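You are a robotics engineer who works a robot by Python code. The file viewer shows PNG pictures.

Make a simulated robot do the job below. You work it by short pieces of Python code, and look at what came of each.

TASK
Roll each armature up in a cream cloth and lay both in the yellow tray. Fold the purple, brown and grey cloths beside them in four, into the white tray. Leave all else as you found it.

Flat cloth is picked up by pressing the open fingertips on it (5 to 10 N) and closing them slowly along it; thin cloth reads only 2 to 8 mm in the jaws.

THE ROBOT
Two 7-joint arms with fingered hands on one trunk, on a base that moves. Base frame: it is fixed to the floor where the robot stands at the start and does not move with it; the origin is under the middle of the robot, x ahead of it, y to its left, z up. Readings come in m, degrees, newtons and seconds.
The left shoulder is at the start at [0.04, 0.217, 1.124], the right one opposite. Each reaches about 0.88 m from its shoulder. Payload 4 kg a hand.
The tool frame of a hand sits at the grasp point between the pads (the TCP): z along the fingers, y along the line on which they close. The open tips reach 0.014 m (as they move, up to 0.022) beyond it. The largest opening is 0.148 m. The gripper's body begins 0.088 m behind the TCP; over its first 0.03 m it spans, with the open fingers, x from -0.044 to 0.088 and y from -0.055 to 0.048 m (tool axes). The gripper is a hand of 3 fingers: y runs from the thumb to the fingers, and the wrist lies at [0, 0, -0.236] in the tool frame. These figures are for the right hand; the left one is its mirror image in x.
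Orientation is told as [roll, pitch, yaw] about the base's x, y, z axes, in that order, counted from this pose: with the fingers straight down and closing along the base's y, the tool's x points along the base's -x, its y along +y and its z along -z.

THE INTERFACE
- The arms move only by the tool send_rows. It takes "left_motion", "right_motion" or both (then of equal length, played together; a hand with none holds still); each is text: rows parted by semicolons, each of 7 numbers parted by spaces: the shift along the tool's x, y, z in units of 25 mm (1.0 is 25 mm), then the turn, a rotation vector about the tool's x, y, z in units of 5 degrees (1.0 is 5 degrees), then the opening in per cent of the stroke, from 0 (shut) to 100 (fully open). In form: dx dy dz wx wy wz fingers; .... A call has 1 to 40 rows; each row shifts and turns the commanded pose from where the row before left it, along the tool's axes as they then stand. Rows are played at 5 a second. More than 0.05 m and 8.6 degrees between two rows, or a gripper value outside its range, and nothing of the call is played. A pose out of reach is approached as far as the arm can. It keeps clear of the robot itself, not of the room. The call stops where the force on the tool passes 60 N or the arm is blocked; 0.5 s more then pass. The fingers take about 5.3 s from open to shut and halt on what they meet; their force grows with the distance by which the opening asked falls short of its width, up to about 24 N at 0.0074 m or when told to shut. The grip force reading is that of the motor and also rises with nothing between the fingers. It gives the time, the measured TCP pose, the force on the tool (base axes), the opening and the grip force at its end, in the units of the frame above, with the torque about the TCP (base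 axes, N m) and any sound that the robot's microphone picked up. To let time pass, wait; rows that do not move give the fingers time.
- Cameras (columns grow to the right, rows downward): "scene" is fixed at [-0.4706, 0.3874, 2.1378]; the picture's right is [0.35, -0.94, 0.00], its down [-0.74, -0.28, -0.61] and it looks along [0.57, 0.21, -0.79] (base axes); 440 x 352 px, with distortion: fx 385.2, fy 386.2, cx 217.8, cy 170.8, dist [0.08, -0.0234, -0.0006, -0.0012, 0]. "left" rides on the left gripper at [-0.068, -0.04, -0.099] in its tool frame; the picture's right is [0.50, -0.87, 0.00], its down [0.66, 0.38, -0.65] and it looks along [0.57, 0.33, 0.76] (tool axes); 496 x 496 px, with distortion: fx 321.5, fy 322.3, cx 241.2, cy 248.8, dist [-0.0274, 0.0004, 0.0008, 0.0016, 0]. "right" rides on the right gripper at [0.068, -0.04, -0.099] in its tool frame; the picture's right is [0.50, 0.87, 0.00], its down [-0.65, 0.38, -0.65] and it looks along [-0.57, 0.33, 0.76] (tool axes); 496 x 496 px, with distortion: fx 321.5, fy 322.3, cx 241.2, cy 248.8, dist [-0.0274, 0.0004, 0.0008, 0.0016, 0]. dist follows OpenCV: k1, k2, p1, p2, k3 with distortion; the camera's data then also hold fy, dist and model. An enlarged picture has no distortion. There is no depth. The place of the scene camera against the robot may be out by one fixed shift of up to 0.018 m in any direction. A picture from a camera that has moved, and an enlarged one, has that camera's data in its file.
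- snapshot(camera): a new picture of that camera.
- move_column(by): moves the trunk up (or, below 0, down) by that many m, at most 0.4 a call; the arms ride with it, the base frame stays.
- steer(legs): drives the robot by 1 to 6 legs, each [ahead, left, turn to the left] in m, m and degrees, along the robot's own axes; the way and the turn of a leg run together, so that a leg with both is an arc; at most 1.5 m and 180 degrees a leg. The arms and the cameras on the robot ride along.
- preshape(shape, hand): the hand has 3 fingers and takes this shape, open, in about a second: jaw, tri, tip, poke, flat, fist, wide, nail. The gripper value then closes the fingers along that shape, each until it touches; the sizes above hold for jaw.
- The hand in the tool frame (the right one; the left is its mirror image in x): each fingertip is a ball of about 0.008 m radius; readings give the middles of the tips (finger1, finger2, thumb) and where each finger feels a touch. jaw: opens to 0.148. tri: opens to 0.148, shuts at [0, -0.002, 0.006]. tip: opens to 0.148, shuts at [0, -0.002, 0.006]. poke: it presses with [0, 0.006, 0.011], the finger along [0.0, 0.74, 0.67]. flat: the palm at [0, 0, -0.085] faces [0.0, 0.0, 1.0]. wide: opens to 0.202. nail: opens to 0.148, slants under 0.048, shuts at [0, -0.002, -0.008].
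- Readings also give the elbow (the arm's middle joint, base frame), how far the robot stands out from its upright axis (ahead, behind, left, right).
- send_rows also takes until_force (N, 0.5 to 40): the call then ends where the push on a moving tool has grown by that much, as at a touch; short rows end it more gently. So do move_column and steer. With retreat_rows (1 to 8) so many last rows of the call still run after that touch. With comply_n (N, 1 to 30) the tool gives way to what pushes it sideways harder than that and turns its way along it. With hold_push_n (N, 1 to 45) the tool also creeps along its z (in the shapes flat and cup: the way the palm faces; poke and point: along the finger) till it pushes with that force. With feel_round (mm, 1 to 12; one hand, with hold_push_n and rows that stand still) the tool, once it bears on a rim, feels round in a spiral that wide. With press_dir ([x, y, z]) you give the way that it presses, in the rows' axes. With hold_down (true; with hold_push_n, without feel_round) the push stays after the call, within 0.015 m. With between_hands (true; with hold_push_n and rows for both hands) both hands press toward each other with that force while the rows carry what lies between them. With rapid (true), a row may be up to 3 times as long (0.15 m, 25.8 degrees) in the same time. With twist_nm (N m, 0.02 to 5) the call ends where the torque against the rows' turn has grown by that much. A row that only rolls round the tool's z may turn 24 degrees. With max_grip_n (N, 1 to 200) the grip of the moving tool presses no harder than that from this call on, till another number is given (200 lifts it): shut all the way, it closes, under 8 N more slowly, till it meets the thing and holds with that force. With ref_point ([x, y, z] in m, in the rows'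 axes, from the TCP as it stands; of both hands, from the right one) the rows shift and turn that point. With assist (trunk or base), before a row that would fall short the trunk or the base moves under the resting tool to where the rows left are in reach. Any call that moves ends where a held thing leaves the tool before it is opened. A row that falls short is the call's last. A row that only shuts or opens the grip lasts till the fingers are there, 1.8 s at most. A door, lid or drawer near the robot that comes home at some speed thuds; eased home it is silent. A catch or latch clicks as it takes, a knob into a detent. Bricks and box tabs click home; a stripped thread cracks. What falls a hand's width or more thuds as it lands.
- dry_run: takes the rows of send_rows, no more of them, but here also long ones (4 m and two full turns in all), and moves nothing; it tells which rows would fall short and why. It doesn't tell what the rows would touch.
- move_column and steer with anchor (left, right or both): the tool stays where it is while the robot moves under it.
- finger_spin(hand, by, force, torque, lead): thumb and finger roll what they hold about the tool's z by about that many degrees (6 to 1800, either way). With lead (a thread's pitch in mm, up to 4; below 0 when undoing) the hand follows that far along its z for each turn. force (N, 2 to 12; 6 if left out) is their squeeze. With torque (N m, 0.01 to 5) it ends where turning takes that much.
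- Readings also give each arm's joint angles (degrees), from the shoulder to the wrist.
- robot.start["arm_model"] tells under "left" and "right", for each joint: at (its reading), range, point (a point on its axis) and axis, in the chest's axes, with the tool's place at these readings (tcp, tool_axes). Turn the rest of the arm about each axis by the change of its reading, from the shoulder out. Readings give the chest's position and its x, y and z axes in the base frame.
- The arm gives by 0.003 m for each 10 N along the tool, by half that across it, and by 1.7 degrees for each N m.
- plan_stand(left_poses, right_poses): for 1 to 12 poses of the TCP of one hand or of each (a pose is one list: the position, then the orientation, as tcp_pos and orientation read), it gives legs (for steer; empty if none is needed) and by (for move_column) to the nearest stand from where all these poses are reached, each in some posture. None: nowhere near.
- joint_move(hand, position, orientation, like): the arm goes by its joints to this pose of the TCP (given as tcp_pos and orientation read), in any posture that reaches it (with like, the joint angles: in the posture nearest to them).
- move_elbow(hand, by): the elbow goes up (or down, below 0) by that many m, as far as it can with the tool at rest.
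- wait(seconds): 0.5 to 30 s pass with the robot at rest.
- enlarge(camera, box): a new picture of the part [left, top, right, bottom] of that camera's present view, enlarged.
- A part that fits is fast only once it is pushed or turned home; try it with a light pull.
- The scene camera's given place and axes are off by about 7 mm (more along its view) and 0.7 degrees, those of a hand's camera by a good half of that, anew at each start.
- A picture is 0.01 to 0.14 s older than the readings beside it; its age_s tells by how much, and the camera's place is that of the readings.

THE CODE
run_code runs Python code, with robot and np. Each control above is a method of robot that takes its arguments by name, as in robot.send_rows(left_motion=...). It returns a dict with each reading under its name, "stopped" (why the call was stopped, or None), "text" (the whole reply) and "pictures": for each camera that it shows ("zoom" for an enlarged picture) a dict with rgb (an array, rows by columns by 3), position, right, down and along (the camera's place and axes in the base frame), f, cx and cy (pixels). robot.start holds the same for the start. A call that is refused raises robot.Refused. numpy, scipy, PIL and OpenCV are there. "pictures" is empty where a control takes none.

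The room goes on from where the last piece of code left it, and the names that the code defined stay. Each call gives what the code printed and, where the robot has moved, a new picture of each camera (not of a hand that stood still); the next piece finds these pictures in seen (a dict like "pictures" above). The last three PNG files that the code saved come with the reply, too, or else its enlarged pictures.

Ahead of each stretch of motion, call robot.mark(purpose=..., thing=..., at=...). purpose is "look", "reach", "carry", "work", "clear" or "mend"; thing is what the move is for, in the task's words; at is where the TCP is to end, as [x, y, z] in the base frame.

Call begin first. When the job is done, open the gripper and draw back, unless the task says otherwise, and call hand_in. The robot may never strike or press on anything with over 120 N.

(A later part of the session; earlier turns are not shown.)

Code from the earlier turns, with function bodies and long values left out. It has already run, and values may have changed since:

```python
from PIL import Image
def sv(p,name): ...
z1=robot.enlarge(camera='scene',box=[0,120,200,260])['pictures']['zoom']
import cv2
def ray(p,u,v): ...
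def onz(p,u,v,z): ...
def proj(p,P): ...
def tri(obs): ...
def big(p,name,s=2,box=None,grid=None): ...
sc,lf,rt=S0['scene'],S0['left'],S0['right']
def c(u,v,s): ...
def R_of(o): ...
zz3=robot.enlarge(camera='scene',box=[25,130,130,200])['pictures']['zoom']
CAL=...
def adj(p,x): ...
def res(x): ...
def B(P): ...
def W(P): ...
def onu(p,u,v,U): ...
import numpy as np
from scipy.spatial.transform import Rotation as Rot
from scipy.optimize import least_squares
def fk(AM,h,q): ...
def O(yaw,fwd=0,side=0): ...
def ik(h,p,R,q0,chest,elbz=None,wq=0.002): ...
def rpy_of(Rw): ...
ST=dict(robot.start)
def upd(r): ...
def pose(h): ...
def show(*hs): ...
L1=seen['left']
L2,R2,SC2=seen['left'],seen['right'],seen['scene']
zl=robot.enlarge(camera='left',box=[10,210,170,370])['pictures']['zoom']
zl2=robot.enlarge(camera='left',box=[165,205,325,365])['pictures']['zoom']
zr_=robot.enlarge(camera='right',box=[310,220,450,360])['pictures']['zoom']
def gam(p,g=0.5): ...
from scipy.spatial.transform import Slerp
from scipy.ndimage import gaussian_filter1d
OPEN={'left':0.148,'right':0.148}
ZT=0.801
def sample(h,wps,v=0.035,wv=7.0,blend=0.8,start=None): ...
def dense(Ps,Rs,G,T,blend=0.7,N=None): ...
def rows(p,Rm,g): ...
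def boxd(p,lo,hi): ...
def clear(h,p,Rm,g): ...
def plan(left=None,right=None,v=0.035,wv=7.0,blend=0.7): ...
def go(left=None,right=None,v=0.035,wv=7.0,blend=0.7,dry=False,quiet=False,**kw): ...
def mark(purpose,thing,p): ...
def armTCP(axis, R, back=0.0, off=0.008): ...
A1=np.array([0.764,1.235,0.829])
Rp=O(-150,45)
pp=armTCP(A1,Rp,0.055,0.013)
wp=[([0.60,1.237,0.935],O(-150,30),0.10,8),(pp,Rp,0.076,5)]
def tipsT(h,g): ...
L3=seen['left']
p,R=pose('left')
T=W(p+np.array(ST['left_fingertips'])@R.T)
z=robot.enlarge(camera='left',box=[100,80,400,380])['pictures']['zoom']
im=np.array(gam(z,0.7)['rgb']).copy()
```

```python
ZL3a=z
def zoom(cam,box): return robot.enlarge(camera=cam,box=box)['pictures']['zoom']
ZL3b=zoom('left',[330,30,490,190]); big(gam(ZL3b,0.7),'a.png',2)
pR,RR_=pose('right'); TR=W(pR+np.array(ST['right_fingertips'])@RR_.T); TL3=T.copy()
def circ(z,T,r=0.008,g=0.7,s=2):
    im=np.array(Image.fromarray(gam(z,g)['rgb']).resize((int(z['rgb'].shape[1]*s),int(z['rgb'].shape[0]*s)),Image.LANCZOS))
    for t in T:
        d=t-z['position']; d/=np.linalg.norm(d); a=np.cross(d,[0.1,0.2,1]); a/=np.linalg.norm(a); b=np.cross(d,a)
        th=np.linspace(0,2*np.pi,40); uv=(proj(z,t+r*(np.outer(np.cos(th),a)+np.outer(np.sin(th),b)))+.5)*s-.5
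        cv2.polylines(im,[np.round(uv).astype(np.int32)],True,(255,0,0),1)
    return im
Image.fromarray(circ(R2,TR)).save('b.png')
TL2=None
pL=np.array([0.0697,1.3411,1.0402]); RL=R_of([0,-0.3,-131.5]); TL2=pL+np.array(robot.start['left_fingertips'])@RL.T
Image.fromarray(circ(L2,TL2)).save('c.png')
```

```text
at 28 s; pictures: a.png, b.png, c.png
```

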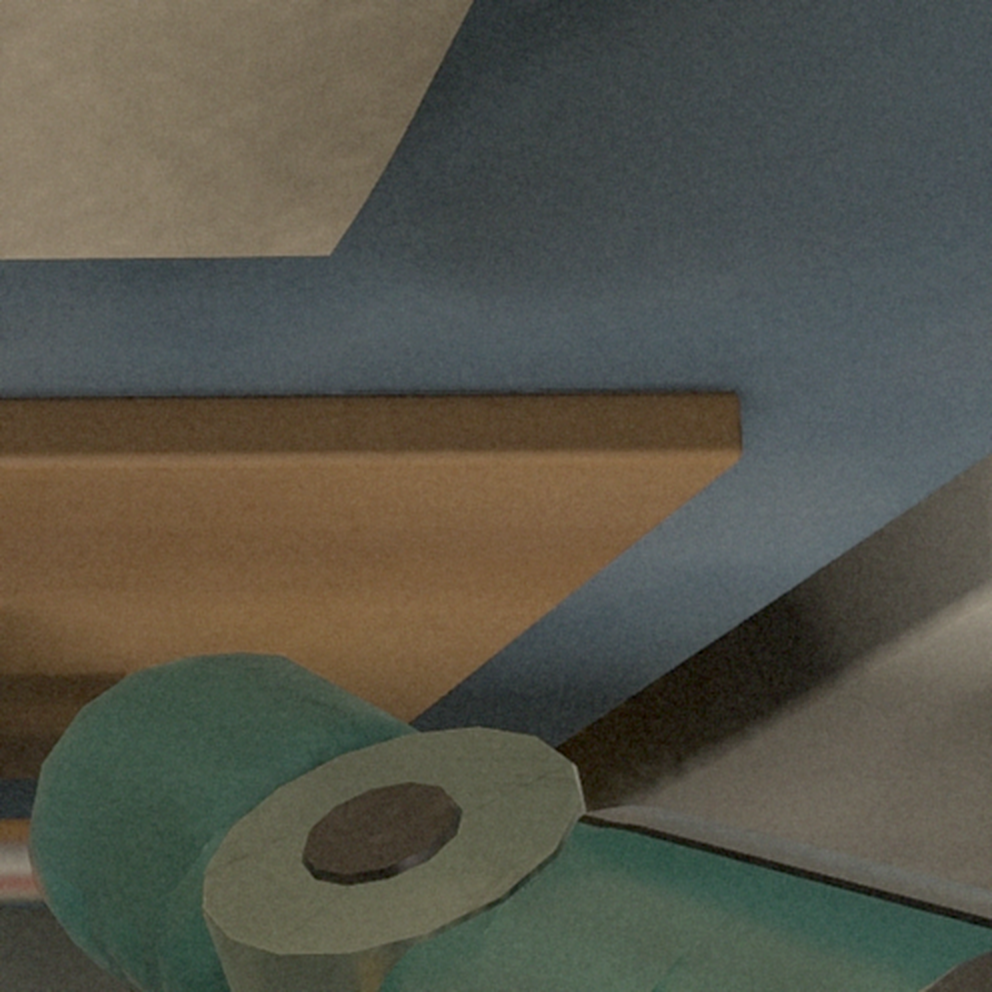

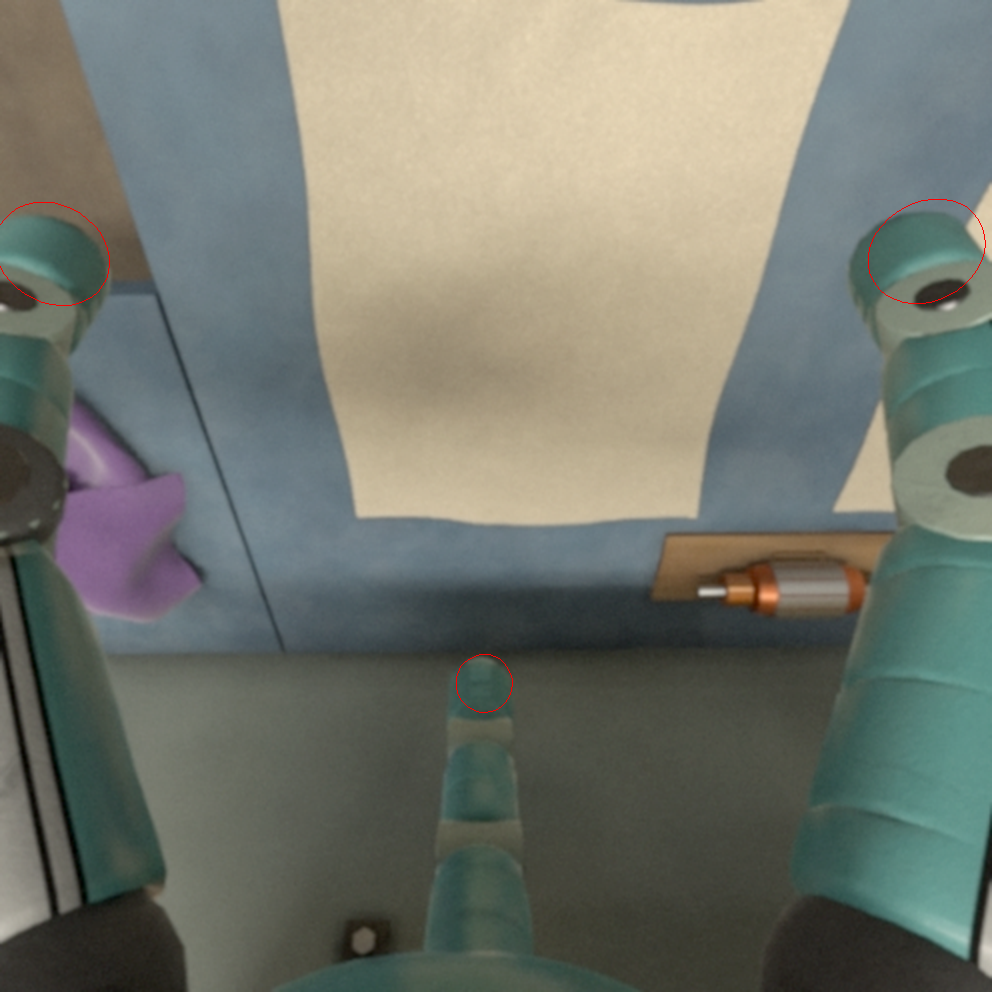

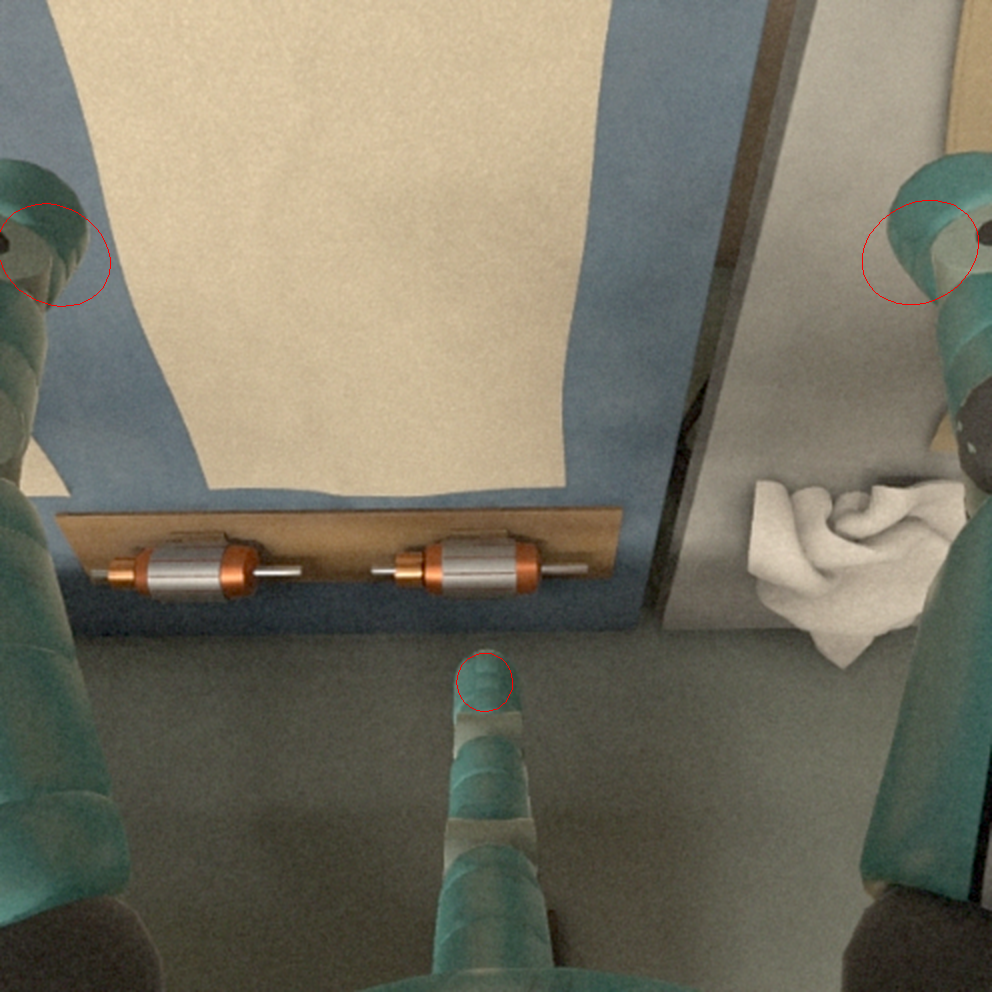

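```python
def adjh(p,x):
    """offset in the camera's own axes"""
    C=np.array([p['right'],p['down'],p['along']],float).T
    U,_,Vt=np.linalg.svd(C); C=U@Vt
    q=dict(p); q['position']=np.array(p['position'])+C@x[:3]; C=C@Rot.from_rotvec(x[3:6]).as_matrix()
    q['right'],q['down'],q['along']=C.T
    return q
SIL=[('right',R2,TR[2],[(35,216),(70,222),(97,243),(108,272)]),('right',R2,TR[0],[(849,272),(860,238),(885,218),(920,212)]),('right',R2,TR[1],[(453,680),(465,662),(481,657),(497,662),(510,682)]),
('left',L2,TL2[0],[(10,160),(45,168),(72,190),(87,225)]),('left',L2,TL2[2],[(888,218),(902,180),(930,160),(965,152)]),('left',L2,TL2[1],[(456,675),(468,655),(486,650),(505,656),(518,676)]),
('left',ZL3a,TL3[0],[(110,196),(150,215),(178,255),(184,295),(172,335)]),('left',ZL3a,TL3[2],[(776,280),(785,240),(815,203),(860,184),(785,325)]),('left',ZL3a,TL3[1],[(417,700),(435,672),(476,657),(515,672),(535,700)])]
OBS={
'c2fl':[('left',zl,c(165,241,2)),('right',zr_,c(269,279,2)),('scene',zz3,c(768,373,2))],
'c1fr':[('left',zl,c(593,217,2)),('right',zr_,c(749,252,2)),('scene',zz3,c(575,377,2))],
'c1fl':[('left',zl2,c(727,237,2)),('left',ZL3b,c(330,256,2)),('scene',zz3,c(101,366,2))],
'c2fr':[('right',R2,c(357,518,2)),('scene',z1,(378,128.5))],
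'c2nr':[('left',lf,c(306,647,2)),('left',L1,(168,255)),('scene',z1,(359,265.5))],
'c2nl':[('left',lf,c(173,764,2)),('left',L1,(111,316)),('scene',z1,(220.5,262))],
'bFR':[('left',zl,c(114,304,2)),('right',zr_,c(164,343,2)),('scene',zz3,c(810,343,2))],
'bFL':[('left',zl2,c(907,311,2)),('left',ZL3b,c(742,455,2)),('scene',zz3,c(30,331,2))],
'sh2':[('left',zl,c(231,474,2)),('right',zr_,c(279,532,2)),('scene',zz3,c(762,265,2))],
'a1':[('left',zl2,c(462,492,2)),('left',ZL3a,c(477,295,2)),('scene',zz3,c(213,256,2))],
'junc':[('left',lf,c(192,475,2)),('right',R2,c(157,294,2)),('scene',z1,(420,202))],
}
OBS.pop('junc')
names=list(OBS); P0=np.array([tri([(p,*uv) for _,p,uv in OBS[n]])[0] for n in names])
CI={'left':0,'right':6,'scene':12}
def res(x,v=False):
    X={k:x[i:i+6] for k,i in CI.items()}; rad=x[18]; zc=x[19]; PP=x[20:].reshape(-1,3); r=[]
    for cam,p,t,uvs in SIL:
        q=adjh(p,X[cam]); d=t-q['position']; D=np.linalg.norm(d)
        for uv in uvs:
            o,dd=ray(q,*c(*uv,2)); r.append((np.linalg.norm(np.cross(dd,d))-rad)/0.0007)
    for p,uv,P_ in CAL: r+=list((proj(adjh(p,X['scene']),P_)[0]-uv)/p['f']*1.3/0.0015)
    for n,P_ in zip(names,PP):
        for cam,p,uv in OBS[n]:
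            q=adjh(p,X[cam]); D=np.linalg.norm(P_-q['position'])
            e=(proj(q,P_)[0]-uv)/p['f']*D; r+=list(e/(0.0007+0.0012*D))
            if v: print(n,cam,(e*1000).round(1))
        if n[0]=='c': r.append((P_[2]-zc)/0.001)
    r+=list(x[0:3]/0.004)+list(x[3:6]/0.006)+list(x[6:9]/0.004)+list(x[9:12]/0.006)+list(x[12:15]/0.012)+list(x[15:18]/0.012)+[(rad-0.0085)/0.001]
    return np.array(r)
s=least_squares(res,np.r_[np.zeros(18),0.0085,0.8,P0.ravel()]); x=s.x
XC={k:x[i:i+6] for k,i in CI.items()}; print(XC,x[18:20],np.sqrt(np.mean(s.fun**2))); res(x,True)
for n,P_ in zip(names,x[20:].reshape(-1,3)): print(n,B(P_))
def cal(p,cam): return adjh(p,XC[cam])
```

```text
{'left': array([-0.0011,  0.0027,  0.0081,  0.0013,  0.002 ,  0.0055]), 'right': array([ 0.0018, -0.0021, -0.0016,  0.0002, -0.0034,  0.0036]), 'scene': array([ 0.0069,  0.0062, -0.0073, -0.0002,  0.0149,  0.0044])} [0.0087 0.8004] 0.5123105378570831
c2fl left [ 0.6 -0.2]
c2fl right [-0.6 -0.5]
c2fl scene [-0.3 -0.9]
c1fr left [-0.4  0.2]
c1fr right [0.4 0.1]
c1fr scene [-0.3 -0.5]
c1fl left [0.2 0.6]
c1fl left [-0.3 -0.5]
c1fl scene [-1.9 -0.6]
c2fr right [-0.1 -0. ]
c2fr scene [-0.5 -0.3]
c2nr left [-0.5  0.1]
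c2nr left [0.7 0.1]
c2nr scene [ 0.1 -0.4]
c2nl left [1.2 0.5]
c2nl left [-2.   0.5]
c2nl scene [2.1 0.9]
bFR left [ 0.  -0.4]
bFR right [-0.2  0.4]
bFR scene [-0.7  0.1]
bFL left [-0.5  0.4]
bFL left [ 0.  -0.2]
bFL scene [-2.4 -0.1]
sh2 left [-0.  -0.3]
sh2 right [0.  0.2]
sh2 scene [ 0.  -0.6]
a1 left [ 1.1 -0.6]
a1 left [-0.1  0.5]
a1 scene [4.8 0.9]
c2fl [0.7175 0.9529 0.8009]
c1fr [0.7135 1.0507 0.8   ]
c1fl [0.7163 1.2936 0.8007]
c2fr [0.7127 0.7099 0.8004]
c2nr [0.4114 0.7181 0.8003]
c2nl [0.4136 0.9573 0.8001]
bFR [0.7343 0.9342 0.8032]
bFL [0.7339 1.3335 0.8059]
sh2 [0.767  0.9589 0.8269]
a1 [0.7665 1.2354 0.827 ]
at 28 s; pictures: none, as the robot has not moved
```

```python
ZT=0.7995
def armTCP(axis,R,back=0.0,off=0.008):
    zt_=R[:,2]; fr=np.cross([0,1,0],zt_); fr=fr/np.linalg.norm(fr)*np.sign(fr[0])
    return np.array(axis)-zt_*(0.006+back)-fr*off
A1=np.array([0.767,1.2354,0.8262])
Rg=O(-150,24); pg=armTCP(A1,Rg,0.002); Rm_=O(-150,34); pm=armTCP(A1,Rm_,0.024,0.010)
mark('reach','first armature',pg)
r=go(left=[(pm,Rm_,0.076,3),(pg,Rg,0.076,3)],until_force=10); show('left'); print(pg)
```

```text
left 9 rows shelf 0.024 body-table 0.066 tips-table 0.008
t 31.7 stopped None base [0.0863 1.0096] 18.6 chest z 1.2739
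left [0.7562 1.2355 0.8307] rpy [  12.6   20.3 -147.5] F [0.4 0.9 2.5] w 0.0758 g 0.0 q [ 57.  28. -69.  66.  68. -74.   0.] elb [0.42 1.37 1.1 ]
[0.7564 1.2354 0.8303]
at 32 s; pictures: scene, left
```

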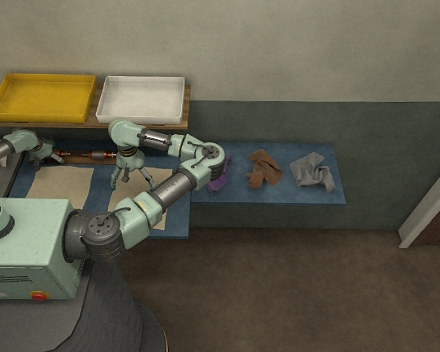

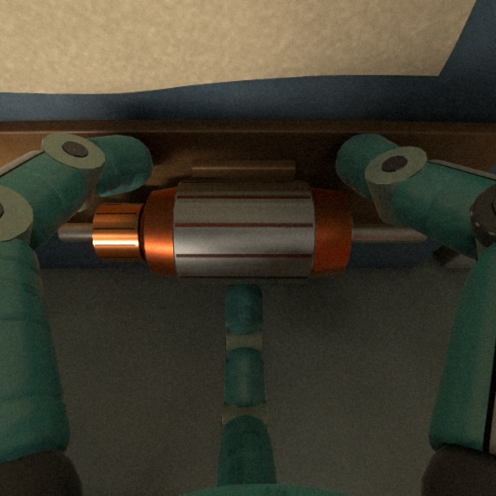

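```python
def grip(left=None,right=None,n=1,**kw):
    a={}
    for h,g in (('left',left),('right',right)):
        if g is not None:
            a[h+'_motion']=';'.join(['0 0 0 0 0 0 %.2f'%(g/0.148*100)]*n); OPEN[h]=g
    r=upd(robot.send_rows(**a,**kw))
    if r['stopped']: print('STOPPED',r['stopped'])
    return r
r=grip(left=0.0,n=2); show('left'); print(r['text'])
```

```text
t 33.9 stopped None base [0.0863 1.0096] 18.6 chest z 1.2739
left [0.7555 1.2368 0.8286] rpy [  12.7   20.2 -147.5] F [-2.1  2.5  0.1] w 0.0469 g 24.9 q [ 57.  28. -69.  66.  68. -74.   0.] elb [0.42 1.37 1.1 ]
t: 33.9
left_tcp_pos: [0.3043, 1.417, 0.8286]
left_orientation: [12.7, 20.2, -128.2]
left_wrist_force: [-2.8, 1.7, 0.1]
left_mean force: [0.24, 1.78, 0.84]
left_ft_torque: [-0.23, 0.19, -0.1]
left_grip_width: 0.0469
left_gripper_force: 24.9
left_shape: jaw
left_fingertips: [[-0.0176, 0.0029, -0.0005], [0.0302, 0.0214, 0.0047], [0.0002, -0.0256, 0.0042]]
left_touch: [[-0.0129, 0.0054, 0.0054], [0.0263, 0.0187, 0.0052], [0.0014, -0.0224, 0.0037]]
left_joint angles: [56.8, 28.5, -68.8, 65.9, 67.7, -73.6, 0.0]
left_elbow: [-0.06, 1.431, 1.101]
right_tcp_pos: [0.1909, 0.9188, 1.0403]
right_orientation: [0.1, 0.1, -11.4]
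right_wrist_force: [0.4, 0.0, -0.4]
right_mean force: [0.24, -0.02, -0.18]
right_ft_torque: [-0.02, 0.05, 0.01]
right_grip_width: 0.1478
right_gripper_force: 0.1
right_shape: jaw
right_fingertips: [[0.0705, 0.0411, 0.0053], [-0.0718, 0.0404, 0.0058], [-0.0006, -0.082, 0.0055]]
right_joint angles: [83.5, 47.3, -80.8, 125.9, 128.7, -118.1, 58.0]
right_elbow: [0.189, 0.638, 1.249]
left joints allow a turn about the tool's z of: [170.0, -230.0]
trunk travel left (down, up): [-0.444, 0.061]
robot x, y, heading: [-0.2522, 0.9814, 18.6]
stands out: [0.72, 0.28, 0.44, 0.53]
chest position: [-0.2466, 0.9823, 1.2739]
chest axes: [[0.9476, 0.3196, -0.0044], [-0.3196, 0.9476, -0.0002], [0.0041, 0.0016, 1.0]]
at 34 s; pictures: scene, left
```

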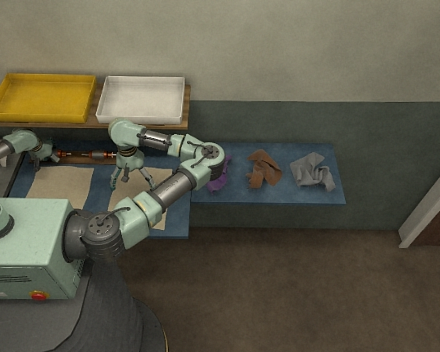

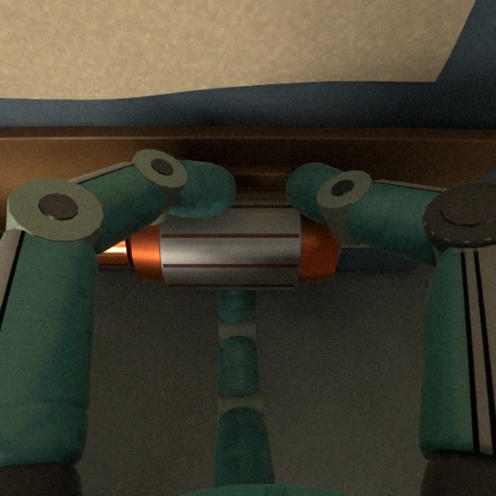

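```python
F0=B(ST['left_wrist_force'])
R1=O(-150,29); p1=armTCP(A1+[0,0,0.016],R1,0.001,0.009)
R2_=O(-150,30); p2=armTCP([0.70,1.225,0.86],R2_,0.001,0.009)
mark('carry','first armature',[0.52,1.175,0.83])
r=go(left=[(p1,R1,0,3),(p2,R2_,0,4)]); show('left'); print(ST['left_fingertips'],ST.get('left_touch'))
```

```text
left 10 rows shelf 0.018 body-table 0.073 tips-table 0.014
t 36.5 stopped None base [0.0863 1.0096] 18.6 chest z 1.2739
left [0.6899 1.2236 0.862 ] rpy [  15.8   25.7 -146.4] F [ 2.7  1.  -5.8] w 0.0456 g 23.8 q [ 52.  38. -69.  95.  59. -83.  21.] elb [0.38 1.43 1.09]
[[-0.0173, 0.0115, 0.0029], [0.0363, 0.018, 0.0063], [0.0, -0.0226, 0.0025]] [[-0.0119, 0.0138, 0.0099], [0.0309, 0.0158, 0.0058], [0.0028, -0.0196, 0.0032]]
at 36 s; pictures: scene, left
```

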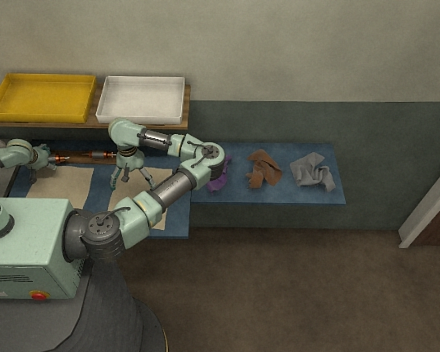

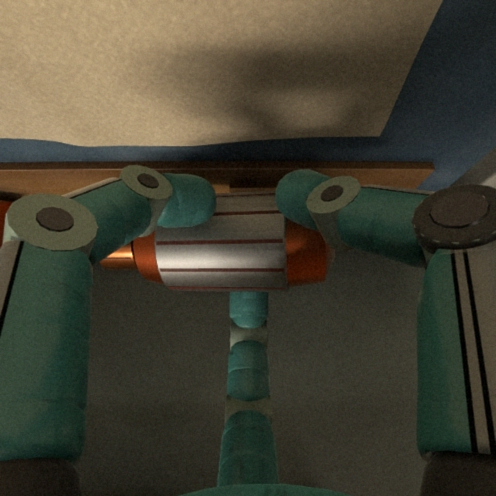

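```python
L4=cal(seen['left'],'left')
z=cal(zoom('left',[90,130,370,410]),'left'); big(gam(z,0.7),'a.png',2)
def cream_outline(p,zz_=0.8003):
    rgb=np.asarray(p['rgb']).astype(int); m=((rgb[...,0]>110)&(rgb[...,0]-rgb[...,2]>25)).astype('uint8')
    cs,_=cv2.findContours(m,cv2.RETR_EXTERNAL,cv2.CHAIN_APPROX_NONE); cs=sorted(cs,key=cv2.contourArea)[::-1][:2]
    return [np.array([B(onz(p,*uv,zz_)) for uv in c_[:,0].astype(float)]) for c_ in cs]
CO=sorted(cream_outline(cal(z1,'scene')),key=lambda a:-a[:,1].mean())
for o in CO:
    print('corners',[o[np.argmax(o[:,0]*a+o[:,1]*b)][:2] for a,b in((-1,1),(-1,-1),(1,1),(1,-1))])
    for u in (0.44,0.48,0.53,0.6,0.68):
        s_=o[abs(o[:,0]-u)<0.004]; print(u,s_[:,1].min().round(3),s_[:,1].max().round(3))
    for w in np.linspace(o[:,1].min()+0.03,o[:,1].max()-0.03,5):
        s_=o[abs(o[:,1]-w)<0.004]; print('w',w.round(3),s_[:,0].min().round(3),s_[:,0].max().round(3))
```

```text
corners [array([0.4177, 1.2984]), array([0.4131, 1.0607]), array([0.7144, 1.2902]), array([0.7107, 1.0538])]
0.44 1.059 1.297
0.48 1.059 1.293
0.53 1.053 1.292
0.6 1.049 1.287
0.68 1.053 1.288
w 1.078 0.417 0.71
w 1.126 0.42 0.717
w 1.174 0.421 0.721
w 1.221 0.425 0.718
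w 1.269 0.422 0.715
corners [array([0.4184, 0.9593]), array([0.4138, 0.7202]), array([0.7148, 0.9513]), array([0.7111, 0.7132])]
0.44 0.719 0.957
0.48 0.719 0.953
0.53 0.713 0.953
0.6 0.71 0.948
0.68 0.714 0.948
w 0.739 0.416 0.711
w 0.786 0.421 0.717
w 0.834 0.42 0.722
w 0.882 0.423 0.718
w 0.929 0.421 0.715
at 36 s; pictures: a.png
```

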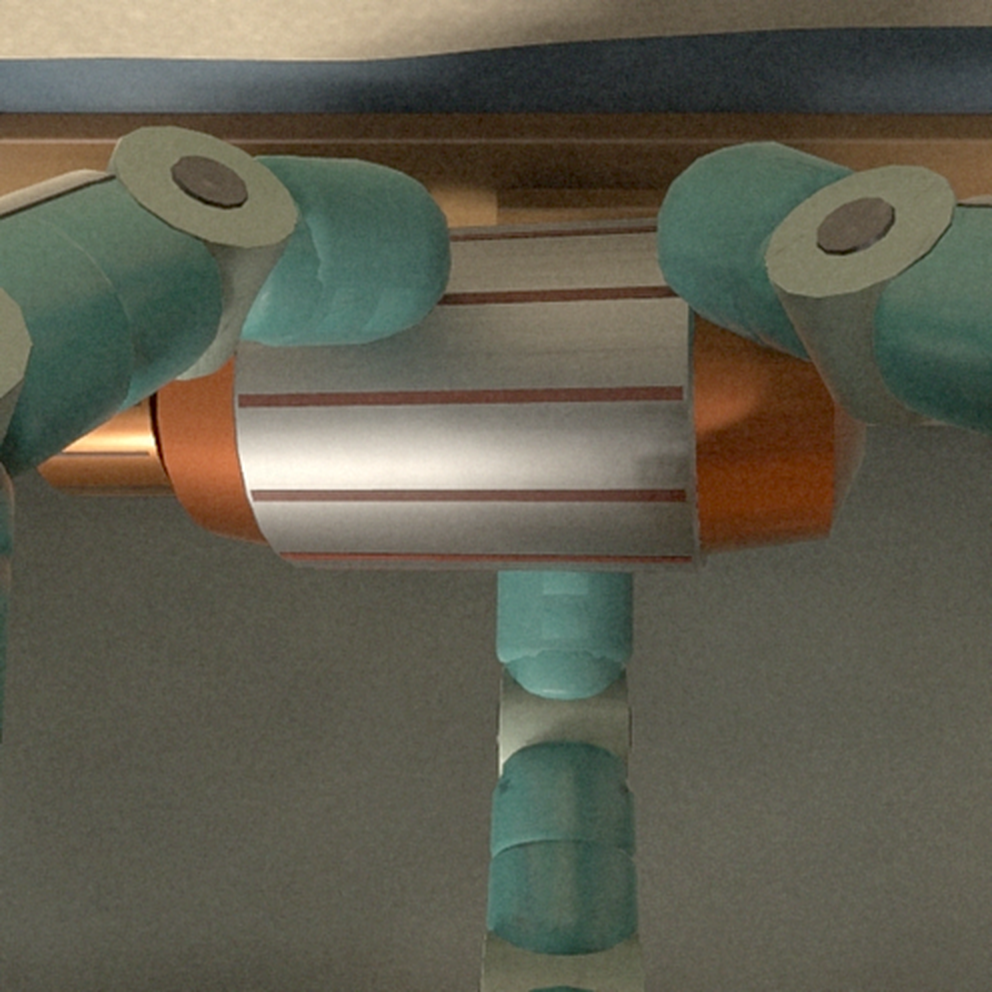

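```python
def fitcyl(z,sil,rimA,rimB,c0,Rr=0.021,hl=0.0252,s=2):
    def f(x):
        cc=x[:3]; a=np.array([x[3],1,x[4]]); a/=np.linalg.norm(a); r=[]
        for uv in sil:
            o,d=ray(z,*c(*uv,s)); o=B(o); d=B(d); n=np.cross(d,a); n/=np.linalg.norm(n); r.append(abs((o-cc)@n)-Rr)
        for sg,L in ((-1,rimA),(1,rimB)):
            for uv in L:
                o,d=ray(z,*c(*uv,s)); o=B(o); d=B(d)
                oo=(o-cc)-a*((o-cc)@a); dd=d-a*(d@a); A_=dd@dd; b_=oo@dd; C_=oo@oo-Rr**2
                t=(-b_-np.sqrt(max(b_*b_-A_*C_,0)))/A_; r.append((o+t*d-cc)@a-sg*hl)
        return np.array(r)*1000
    s_=least_squares(f,np.r_[c0,0,0]); return s_.x,s_.fun
x,e=fitcyl(z,[(452,229),(655,218),(290,564),(690,572)],[(236,360),(238,440),(258,520)],[(691,320),(694,420),(695,520)],[0.70,1.22,0.855])
print(x,e.round(2),np.degrees(x[3:]))
p,R=pose('left'); print('in tool',R.T@(x[:3]-p))
```

```text
[ 0.7122  1.2183  0.8592 -0.2103  0.0717] [-0.05  0.09 -0.    0.04 -0.01  0.07 -0.03 -0.08  0.21 -0.16] [-12.0474   4.1099]
in tool [0.0128 0.0136 0.0135]
at 36 s; pictures: none, as the robot has not moved
```

```python
def align(a,b):
    a=np.array(a,float)/np.linalg.norm(a); b=np.array(b,float)/np.linalg.norm(b); n=np.cross(a,b); s_=np.linalg.norm(n)
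    return Rot.from_rotvec(n/max(s_,1e-9)*np.arctan2(s_,a@b)).as_matrix()
Q=align([x[3],1,x[4]],[0.02,1,0]); Rn=Q@R; off=Q@(p-x[:3])
tgt=np.array([0.532,1.172,0.8215])
mark('carry','first armature',tgt+off)
r=go(left=[(tgt+off+[0.03,0.008,0.022],Rn,0),(tgt+off+[0,0,0.008],Rn,0,2)],v=0.025); show('left'); print(ST['left_fingertips'],ST.get('left_touch'))
z=cal(zoom('left',[90,130,370,410]),'left'); big(gam(z,0.7),'a.png',2)
```

```text
left 11 rows shelf 0.037 body-table 0.062 tips-table 0.017
t 39.3 stopped None base [0.0863 1.0096] 18.6 chest z 1.2737
left [0.5113 1.1825 0.8313] rpy [  20.    23.8 -157.7] F [ 2.2  0.8 -5. ] w 0.0454 g 24.4 q [ 36.  49. -74. 126.  45. -83.  30.] elb [0.29 1.48 1.07]
[[-0.0184, 0.0092, 0.0028], [0.0337, 0.0178, 0.0051], [-0.0002, -0.0237, 0.0033]] [[-0.0124, 0.012, 0.0099], [0.0299, 0.0165, 0.0061], [0.0031, -0.019, 0.0039]]
at 39 s; pictures: scene, left, a.png
```

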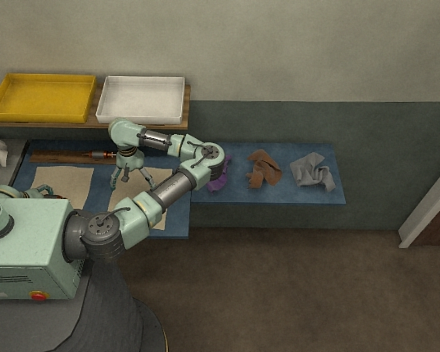

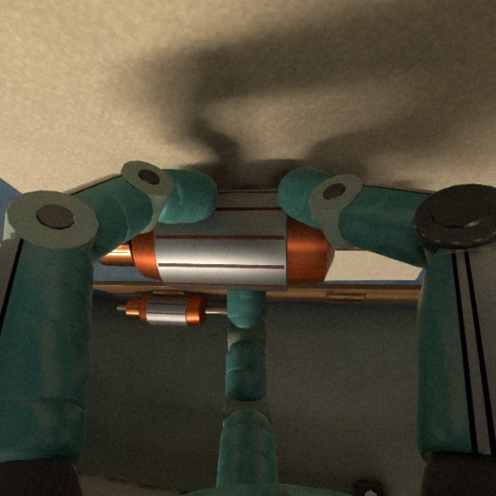

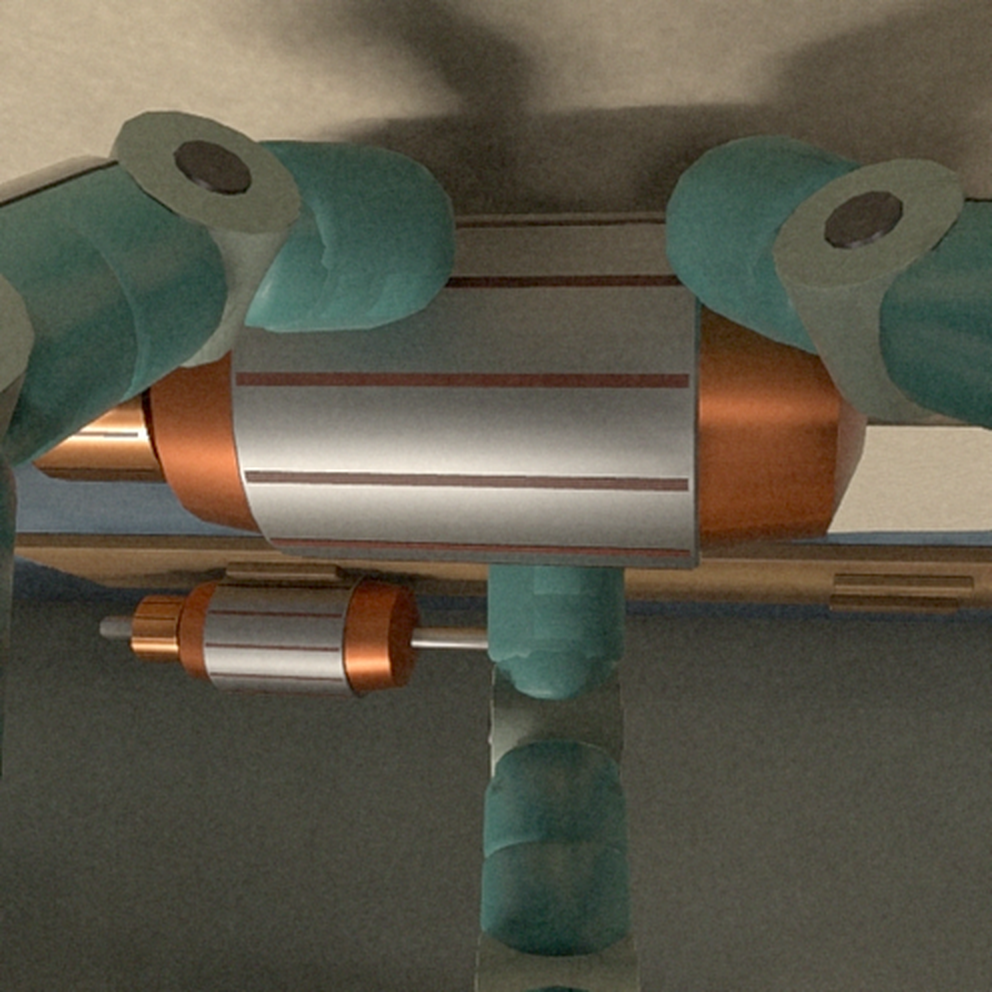

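```python
x,e=fitcyl(z,[(456,213),(665,211),(300,555),(690,568)],[(232,360),(236,440),(256,510)],[(698,320),(698,420),(698,520)],[0.53,1.17,0.83])
print(x,e.round(2),np.degrees(x[3:]))
p,R=pose('left')
Q=align([x[3],1,x[4]],[0.02,1,0]); Rn=Q@R; off=Q@(p-x[:3])
r=go(left=[(tgt+off+[0,0,0.003],Rn,0,2),(tgt+off+[0,0,-0.006],Rn,0,4)],blend=0,until_force=4); show('left'); print(ST['left_fingertips'],ST.get('left_touch'))
```

```text
[0.5297 1.1728 0.8288 0.032  0.0148] [ 0.29 -0.18  0.22 -0.02 -0.09  0.04  0.16 -0.06  0.1  -0.15] [1.8333 0.8454]
left 6 rows shelf 0.206 body-table 0.047 tips-table 0.003
STOPPED stopped in row 6 (left hand): the force on the tool changed by as much as was asked; the commanded pose now lies on the row's line, as far along as the tool got
t 41.2 stopped stopped in row 6 (left hand): the force on the tool changed by as much as was asked; the commanded pose now lies on the row's line, as far along as the tool got base [0.0863 1.0096] 18.6 chest z 1.2737
left [0.5136 1.1818 0.8222] rpy [  20.6   23.5 -156.5] F [ 2.1  1.5 -3.5] w 0.0458 g 24.2 q [ 34.  49. -73. 124.  43. -81.  30.] elb [0.29 1.48 1.06]
[[-0.0184, 0.0092, 0.0028], [0.0337, 0.0178, 0.0051], [-0.0002, -0.0237, 0.0033]] [[-0.0132, 0.0123, 0.01], [0.0295, 0.0158, 0.0061], [0.0029, -0.0191, 0.0035]]
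at 41 s; pictures: scene, left
```

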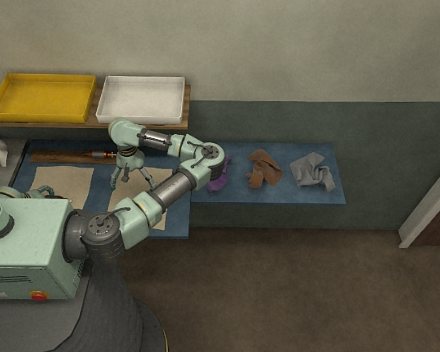

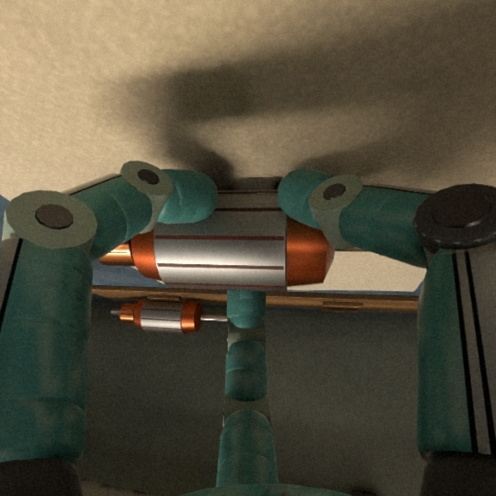

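```python
p,R=pose('left')
mark('clear','first armature',p-R[:,2]*0.05+[0,0,0.01])
r=go(left=[(p+[0,0,-0.001],R,0.045,1),(p+[0,0,0.0],R,0.056,2),(p+[0,0,0.003],R,0.07,3),(p-R[:,2]*0.05+[0,0,0.01],R,0.07,3)],blend=0,start=None) if False else None
OPEN['left']=0.04
r=go(left=[(p+[0,0,-0.001],R,0.045,1),(p+[0,0,0.0],R,0.056,2),(p+[0,0,0.003],R,0.07,3),(p+[0,0,0.004],R,0.07,1),(p-R[:,2]*0.05+[0,0,0.01],R,0.07,3)],blend=0); show('left')
```

```text
left 10 rows shelf 0.203 body-table 0.051 tips-table -0.002
t 44.2 stopped None base [0.0863 1.0096] 18.6 chest z 1.2737
left [0.4893 1.1908 0.8751] rpy [  20.9   23.6 -156.4] F [2.3 1.  0.8] w 0.0692 g 0.0 q [ 36.  53. -72. 135.  50. -90.  35.] elb [0.28 1.5  1.09]
at 44 s; pictures: scene, left
```

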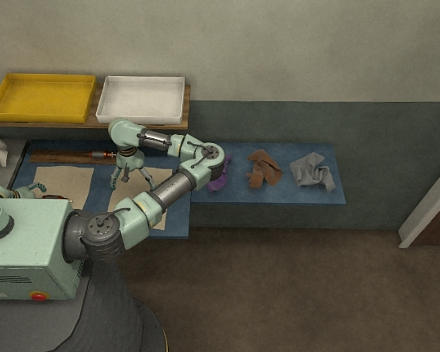

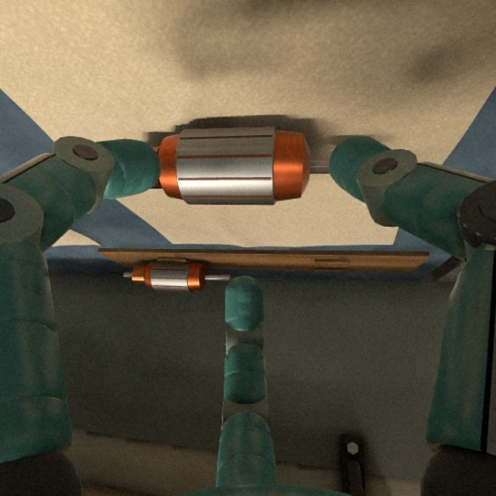

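```python
L5=cal(seen['left'],'left')
x,e=fitcyl(L5,[(192,128),(270,127),(190,203),(270,205)],[(179,150),(178,170)],[(273,150),(273,175)],[0.53,1.17,0.82],s=1); print(x,e.round(1))
pL=np.array([0.440,1.277,ZT+0.014]); pR=np.array([0.4365,1.081,ZT+0.014])
mark('reach','cream cloth',pL)
up=np.array([0,0,1.])
r=go(left=[(pL+[0.01,-0.02,0.065],O(-140,8),0.05),(pL+up*0.016,O(-135),0.036,3)],right=[(pR+[0.005,-0.03,0.065],O(-43),0.05,17),(pR+up*0.016,O(-45),0.036,3)]); show()
```

```text
[0.5355 1.1713 0.8182 0.0131 0.0571] [ 0.4 -0.2  0.3 -0.1  0.2 -0.  -0.3  0.2]
left 23 rows shelf 0.157 body-table 0.090 tips-table 0.016
right 23 rows shelf 0.104 body-table 0.090 tips-table 0.016
t 50.1 stopped None base [0.0863 1.0096] 18.6 chest z 1.2729
left [0.4399 1.2776 0.8296] rpy [   0.1    0.1 -135.3] F [ 0.3 -0.3 -0.1] w 0.0365 g 0.1 q [  43.   56.  -73.  122.   88. -101.   50.] elb [0.29 1.51 1.11]
right [0.4368 1.081  0.8291] rpy [  0.   -0.2 -45.1] F [-0.2  0.2 -0.1] w 0.0363 g 0.1 q [  60.    3.  -95.   98.   94. -108.   86.] elb [0.44 0.8  1.09]
at 50 s; pictures: scene, right, left
```

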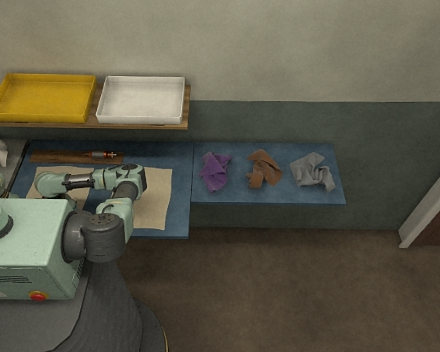

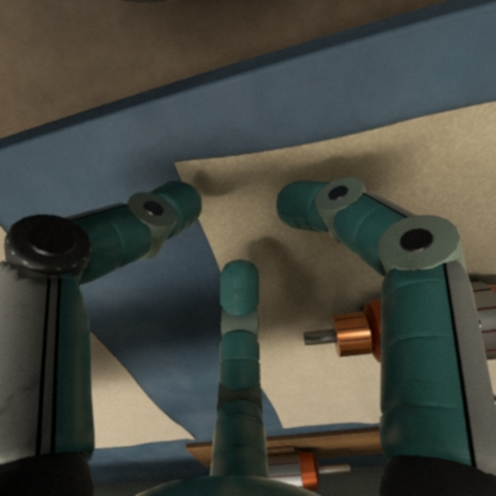

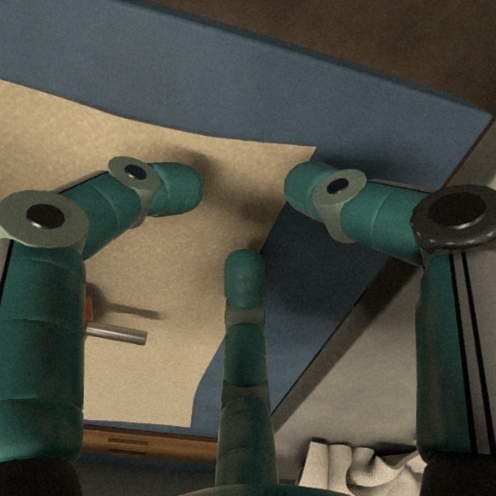

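```python
Lc=cal(seen['left'],'left'); Rc=cal(seen['right'],'right')
print(B(onz(Lc,316,147,0.8)),B(onz(Rc,174,162,0.8)), 'table corner',B(onz(Lc,491,118,0.7995)))
def tipsW(h):
    p,R=pose(h); return p+np.array(ST[h+'_fingertips'])@R.T
print(tipsW('left'),tipsW('right'))
print('shaft',B(onz(Lc,146,338,0.8205)),B(onz(Rc,305,338,0.8205)))
```

```text
[0.4152 1.3013 0.8   ] [0.4113 1.0594 0.8   ] table corner [0.3871 1.3623 0.7995]
[[0.4334 1.2525 0.8243]
 [0.4645 1.2846 0.8238]
 [0.422  1.2953 0.8234]] [[0.4308 1.1053 0.8226]
 [0.4615 1.0758 0.8232]
 [0.4183 1.0629 0.8229]]
shaft [0.5355 1.2457 0.8205] [0.5249 1.0964 0.8205]
at 50 s; pictures: none, as the robot has not moved
```

```python
pL=np.array([0.438,1.279,ZT+0.015]); pR=np.array([0.435,1.081,ZT+0.015])
mark('reach','cream cloth',pL)
r=go(left=[(pL,O(-135),0.036,3)],right=[(pR,O(-45),0.036,3)],blend=0.3); show()
def pinch(hs,push=6,step=0.004,pre=2,post=2,**kw):
    n=int(np.ceil(max(OPEN[h] for h in hs)/step)); a={}
    for h in hs:
        gs=[OPEN[h]]*pre+list(np.linspace(OPEN[h],0,n+1)[1:])+[0]*post
        a[h+'_motion']=';'.join('0 0 0 0 0 0 %.2f'%(g/0.148*100) for g in gs); OPEN[h]=0
    r=upd(robot.send_rows(**a,hold_push_n=push,**kw)); return r
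mark('work','cream cloth',pL)
r=pinch(['left','right'],pre=4); print(r['text']); show()
```

```text
left 4 rows shelf 0.157 body-table 0.075 tips-table 0.001
right 4 rows shelf 0.160 body-table 0.075 tips-table 0.001
t 51.1 stopped None base [0.0863 1.0096] 18.6 chest z 1.273
left [0.4379 1.2786 0.8154] rpy [  -0.1   -0.3 -134.7] F [0.6 0.3 2.3] w 0.0367 g 0.1 q [ 41.  56. -73. 120.  86. -99.  49.] elb [0.29 1.51 1.11]
right [0.435  1.0811 0.8153] rpy [  0.   -0.2 -45.1] F [ 0.5 -0.9  2.4] w 0.0365 g 0.1 q [  58.    2.  -95.   97.   91. -107.   85.] elb [0.43 0.8  1.08]
t: 53.2
left_tcp_pos: [-0.0085, 1.3505, 0.8148]
left_orientation: [-0.1, -0.3, -115.4]
left_wrist_force: [0.6, -1.1, 4.8]
left_mean force: [0.19, 0.28, 4.03]
left_ft_torque: [0.07, 0.07, 0.0]
left_grip_width: 0.031
left_gripper_force: 0.0
left_shape: jaw
left_fingertips: [[-0.0185, 0.012, 0.0044], [0.0186, 0.0115, 0.0047], [-0.0001, -0.0224, 0.0049]]
left_joint angles: [41.2, 55.8, -72.7, 119.9, 85.7, -98.8, 48.5]
left_elbow: [-0.225, 1.519, 1.107]
right_tcp_pos: [0.0535, 1.164, 0.8131]
right_orientation: [-0.1, -0.2, -25.8]
right_wrist_force: [0.1, 0.6, 1.7]
right_mean force: [0.48, -0.63, 3.58]
right_ft_torque: [-0.08, 0.0, 0.01]
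right_grip_width: 0.0232
right_gripper_force: 3.9
right_shape: jaw
right_fingertips: [[0.0122, 0.007, 0.0026], [-0.0121, 0.0071, 0.0034], [-0.0002, -0.0145, 0.0031]]
right_joint angles: [57.9, 2.5, -95.0, 96.6, 91.1, -106.9, 84.6]
right_elbow: [0.143, 0.9, 1.077]
left joints allow a turn about the tool's z of: [220.0, -120.0]
right joints allow a turn about the tool's z of: [80.0, -250.0]
trunk travel left (down, up): [-0.443, 0.062]
robot x, y, heading: [-0.2522, 0.9814, 18.6]
stands out: [0.43, 0.28, 0.58, 0.28]
chest position: [-0.2481, 0.9834, 1.273]
chest axes: [[0.9476, 0.3193, -0.0035], [-0.3194, 0.9476, -0.0014], [0.0029, 0.0025, 1.0]]
stopped in row 5 (left hand): the held thing left the tool; the commanded pose is now the measured one
t 53.2 stopped stopped in row 5 (left hand): the held thing left the tool; the commanded pose is now the measured one base [0.0863 1.0096] 18.6 chest z 1.273
left [0.4383 1.2774 0.8148] rpy [  -0.1   -0.3 -134.7] F [ 0.2 -1.2  4.8] w 0.031 g 0.0 q [ 41.  56. -73. 120.  86. -99.  48.] elb [0.29 1.51 1.11]
right [0.4352 1.0809 0.8131] rpy [ -0.1  -0.2 -45.1] F [0.3 0.5 1.7] w 0.0232 g 3.9 q [  58.    2.  -95.   97.   91. -107.   85.] elb [0.43 0.8  1.08]
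at 53 s; pictures: scene, right, left
```

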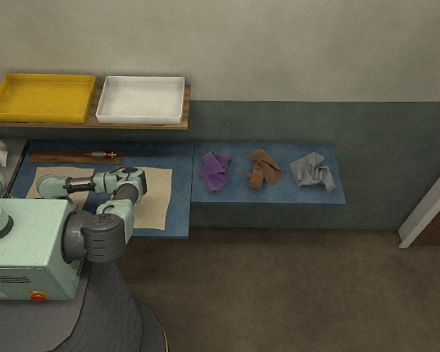

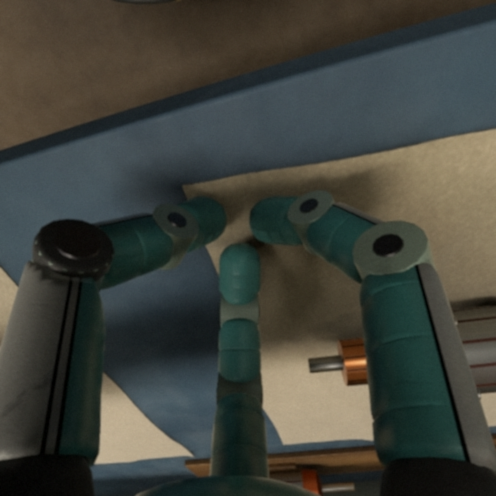

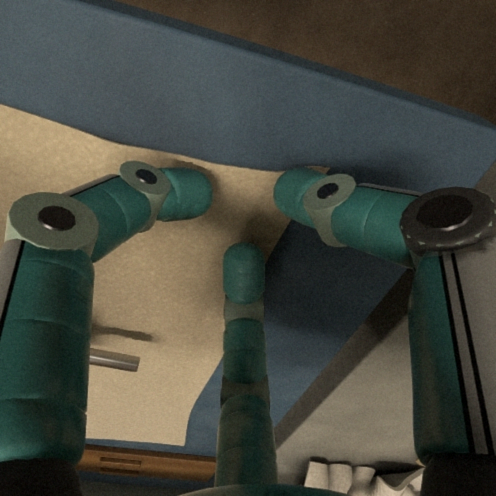

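```python
Lc=cal(seen['left'],'left'); Rc=cal(seen['right'],'right')
print(B(onz(Rc,182,184,0.8)))
big(gam(zoom('left',[150,130,350,330]),0.7),'a.png',1.6); big(gam(zoom('right',[140,130,340,330]),0.7),'b.png',1.6)
print(tipsW('left'),tipsW('right'))
```

```text
[0.4127 1.0642 0.8   ]
[[0.4338 1.2558 0.8105]
 [0.4596 1.2825 0.81  ]
 [0.4223 1.2931 0.8099]] [[0.4316 1.0945 0.8104]
 [0.4488 1.0773 0.8097]
 [0.4251 1.0705 0.81  ]]
at 53 s; pictures: a.png, b.png
```

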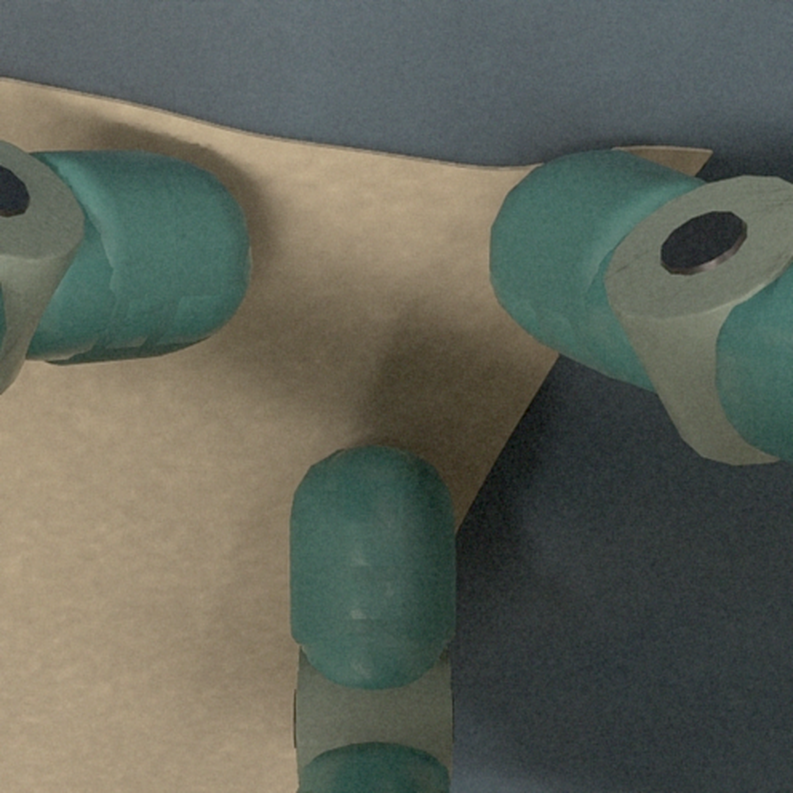

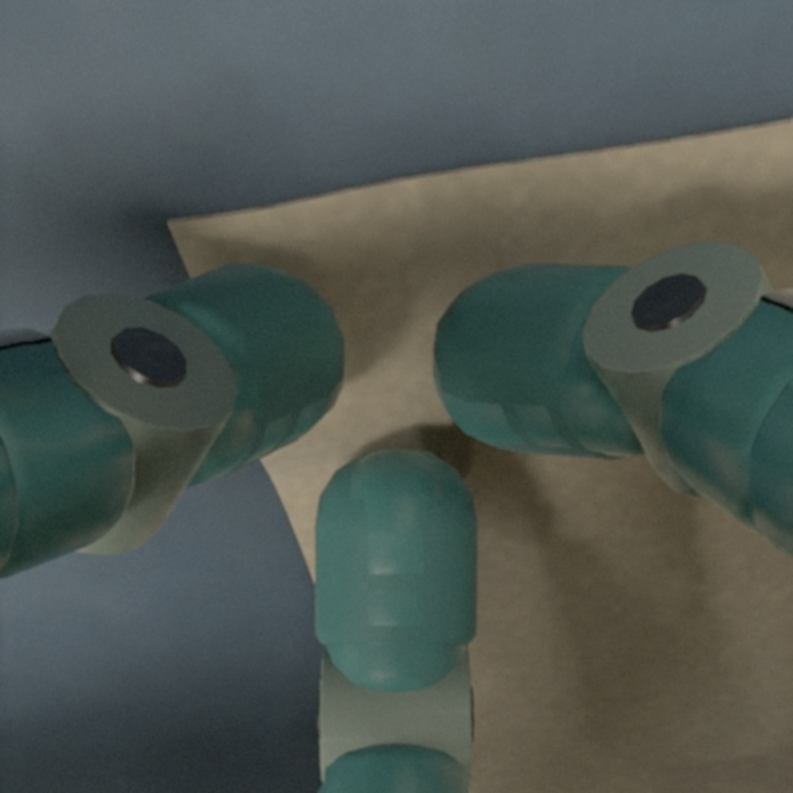

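```python
OPEN['left']=0.030; OPEN['right']=0.020
def rowsg(gs): return ';'.join('0 0 0 0 0 0 %.2f'%(g/0.148*100) for g in gs)
gl=[0.026,0.022,0.018,0.014,0.010,0.006,0,0,0]; gr=[0.016,0.016,0.012,0.008,0.004,0,0,0,0]
r=upd(robot.send_rows(left_motion=rowsg(gl),right_motion=rowsg(gr),hold_push_n=7)); OPEN['left']=OPEN['right']=0
print(r['stopped']); show()
for h in ('left','right'): print(ST[h+'_fingertips'],r.get(h+'_touch'))
big(gam(zoom('left',[150,130,350,330]),0.7),'a.png',1.6); big(gam(zoom('right',[140,130,340,330]),0.7),'b.png',1.6)
```

```text
stopped in row 1 (left hand): the held thing left the tool; the commanded pose is now the measured one
t 54.3 stopped stopped in row 1 (left hand): the held thing left the tool; the commanded pose is now the measured one base [0.0863 1.0096] 18.6 chest z 1.273
left [0.4382 1.2778 0.8145] rpy [  -0.1   -0.3 -134.7] F [ 0.7 -1.1  5.3] w 0.0251 g 0.0 q [ 41.  56. -73. 120.  86. -99.  48.] elb [0.29 1.51 1.11]
right [0.435  1.0807 0.8114] rpy [  0.   -0.2 -45.1] F [0.2 0.5 2. ] w 0.0158 g 14.1 q [  58.    2.  -95.   96.   91. -107.   84.] elb [0.43 0.8  1.08]
[[-0.0156, 0.0086, 0.0049], [0.0162, 0.0093, 0.0046], [0.0008, -0.0185, 0.0048]] None
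[[0.0057, 0.0035, 0.0006], [-0.0059, 0.0022, 0.0016], [-0.0004, -0.0076, 0.0017]] None
at 55 s; pictures: scene, right, left, a.png, b.png
```

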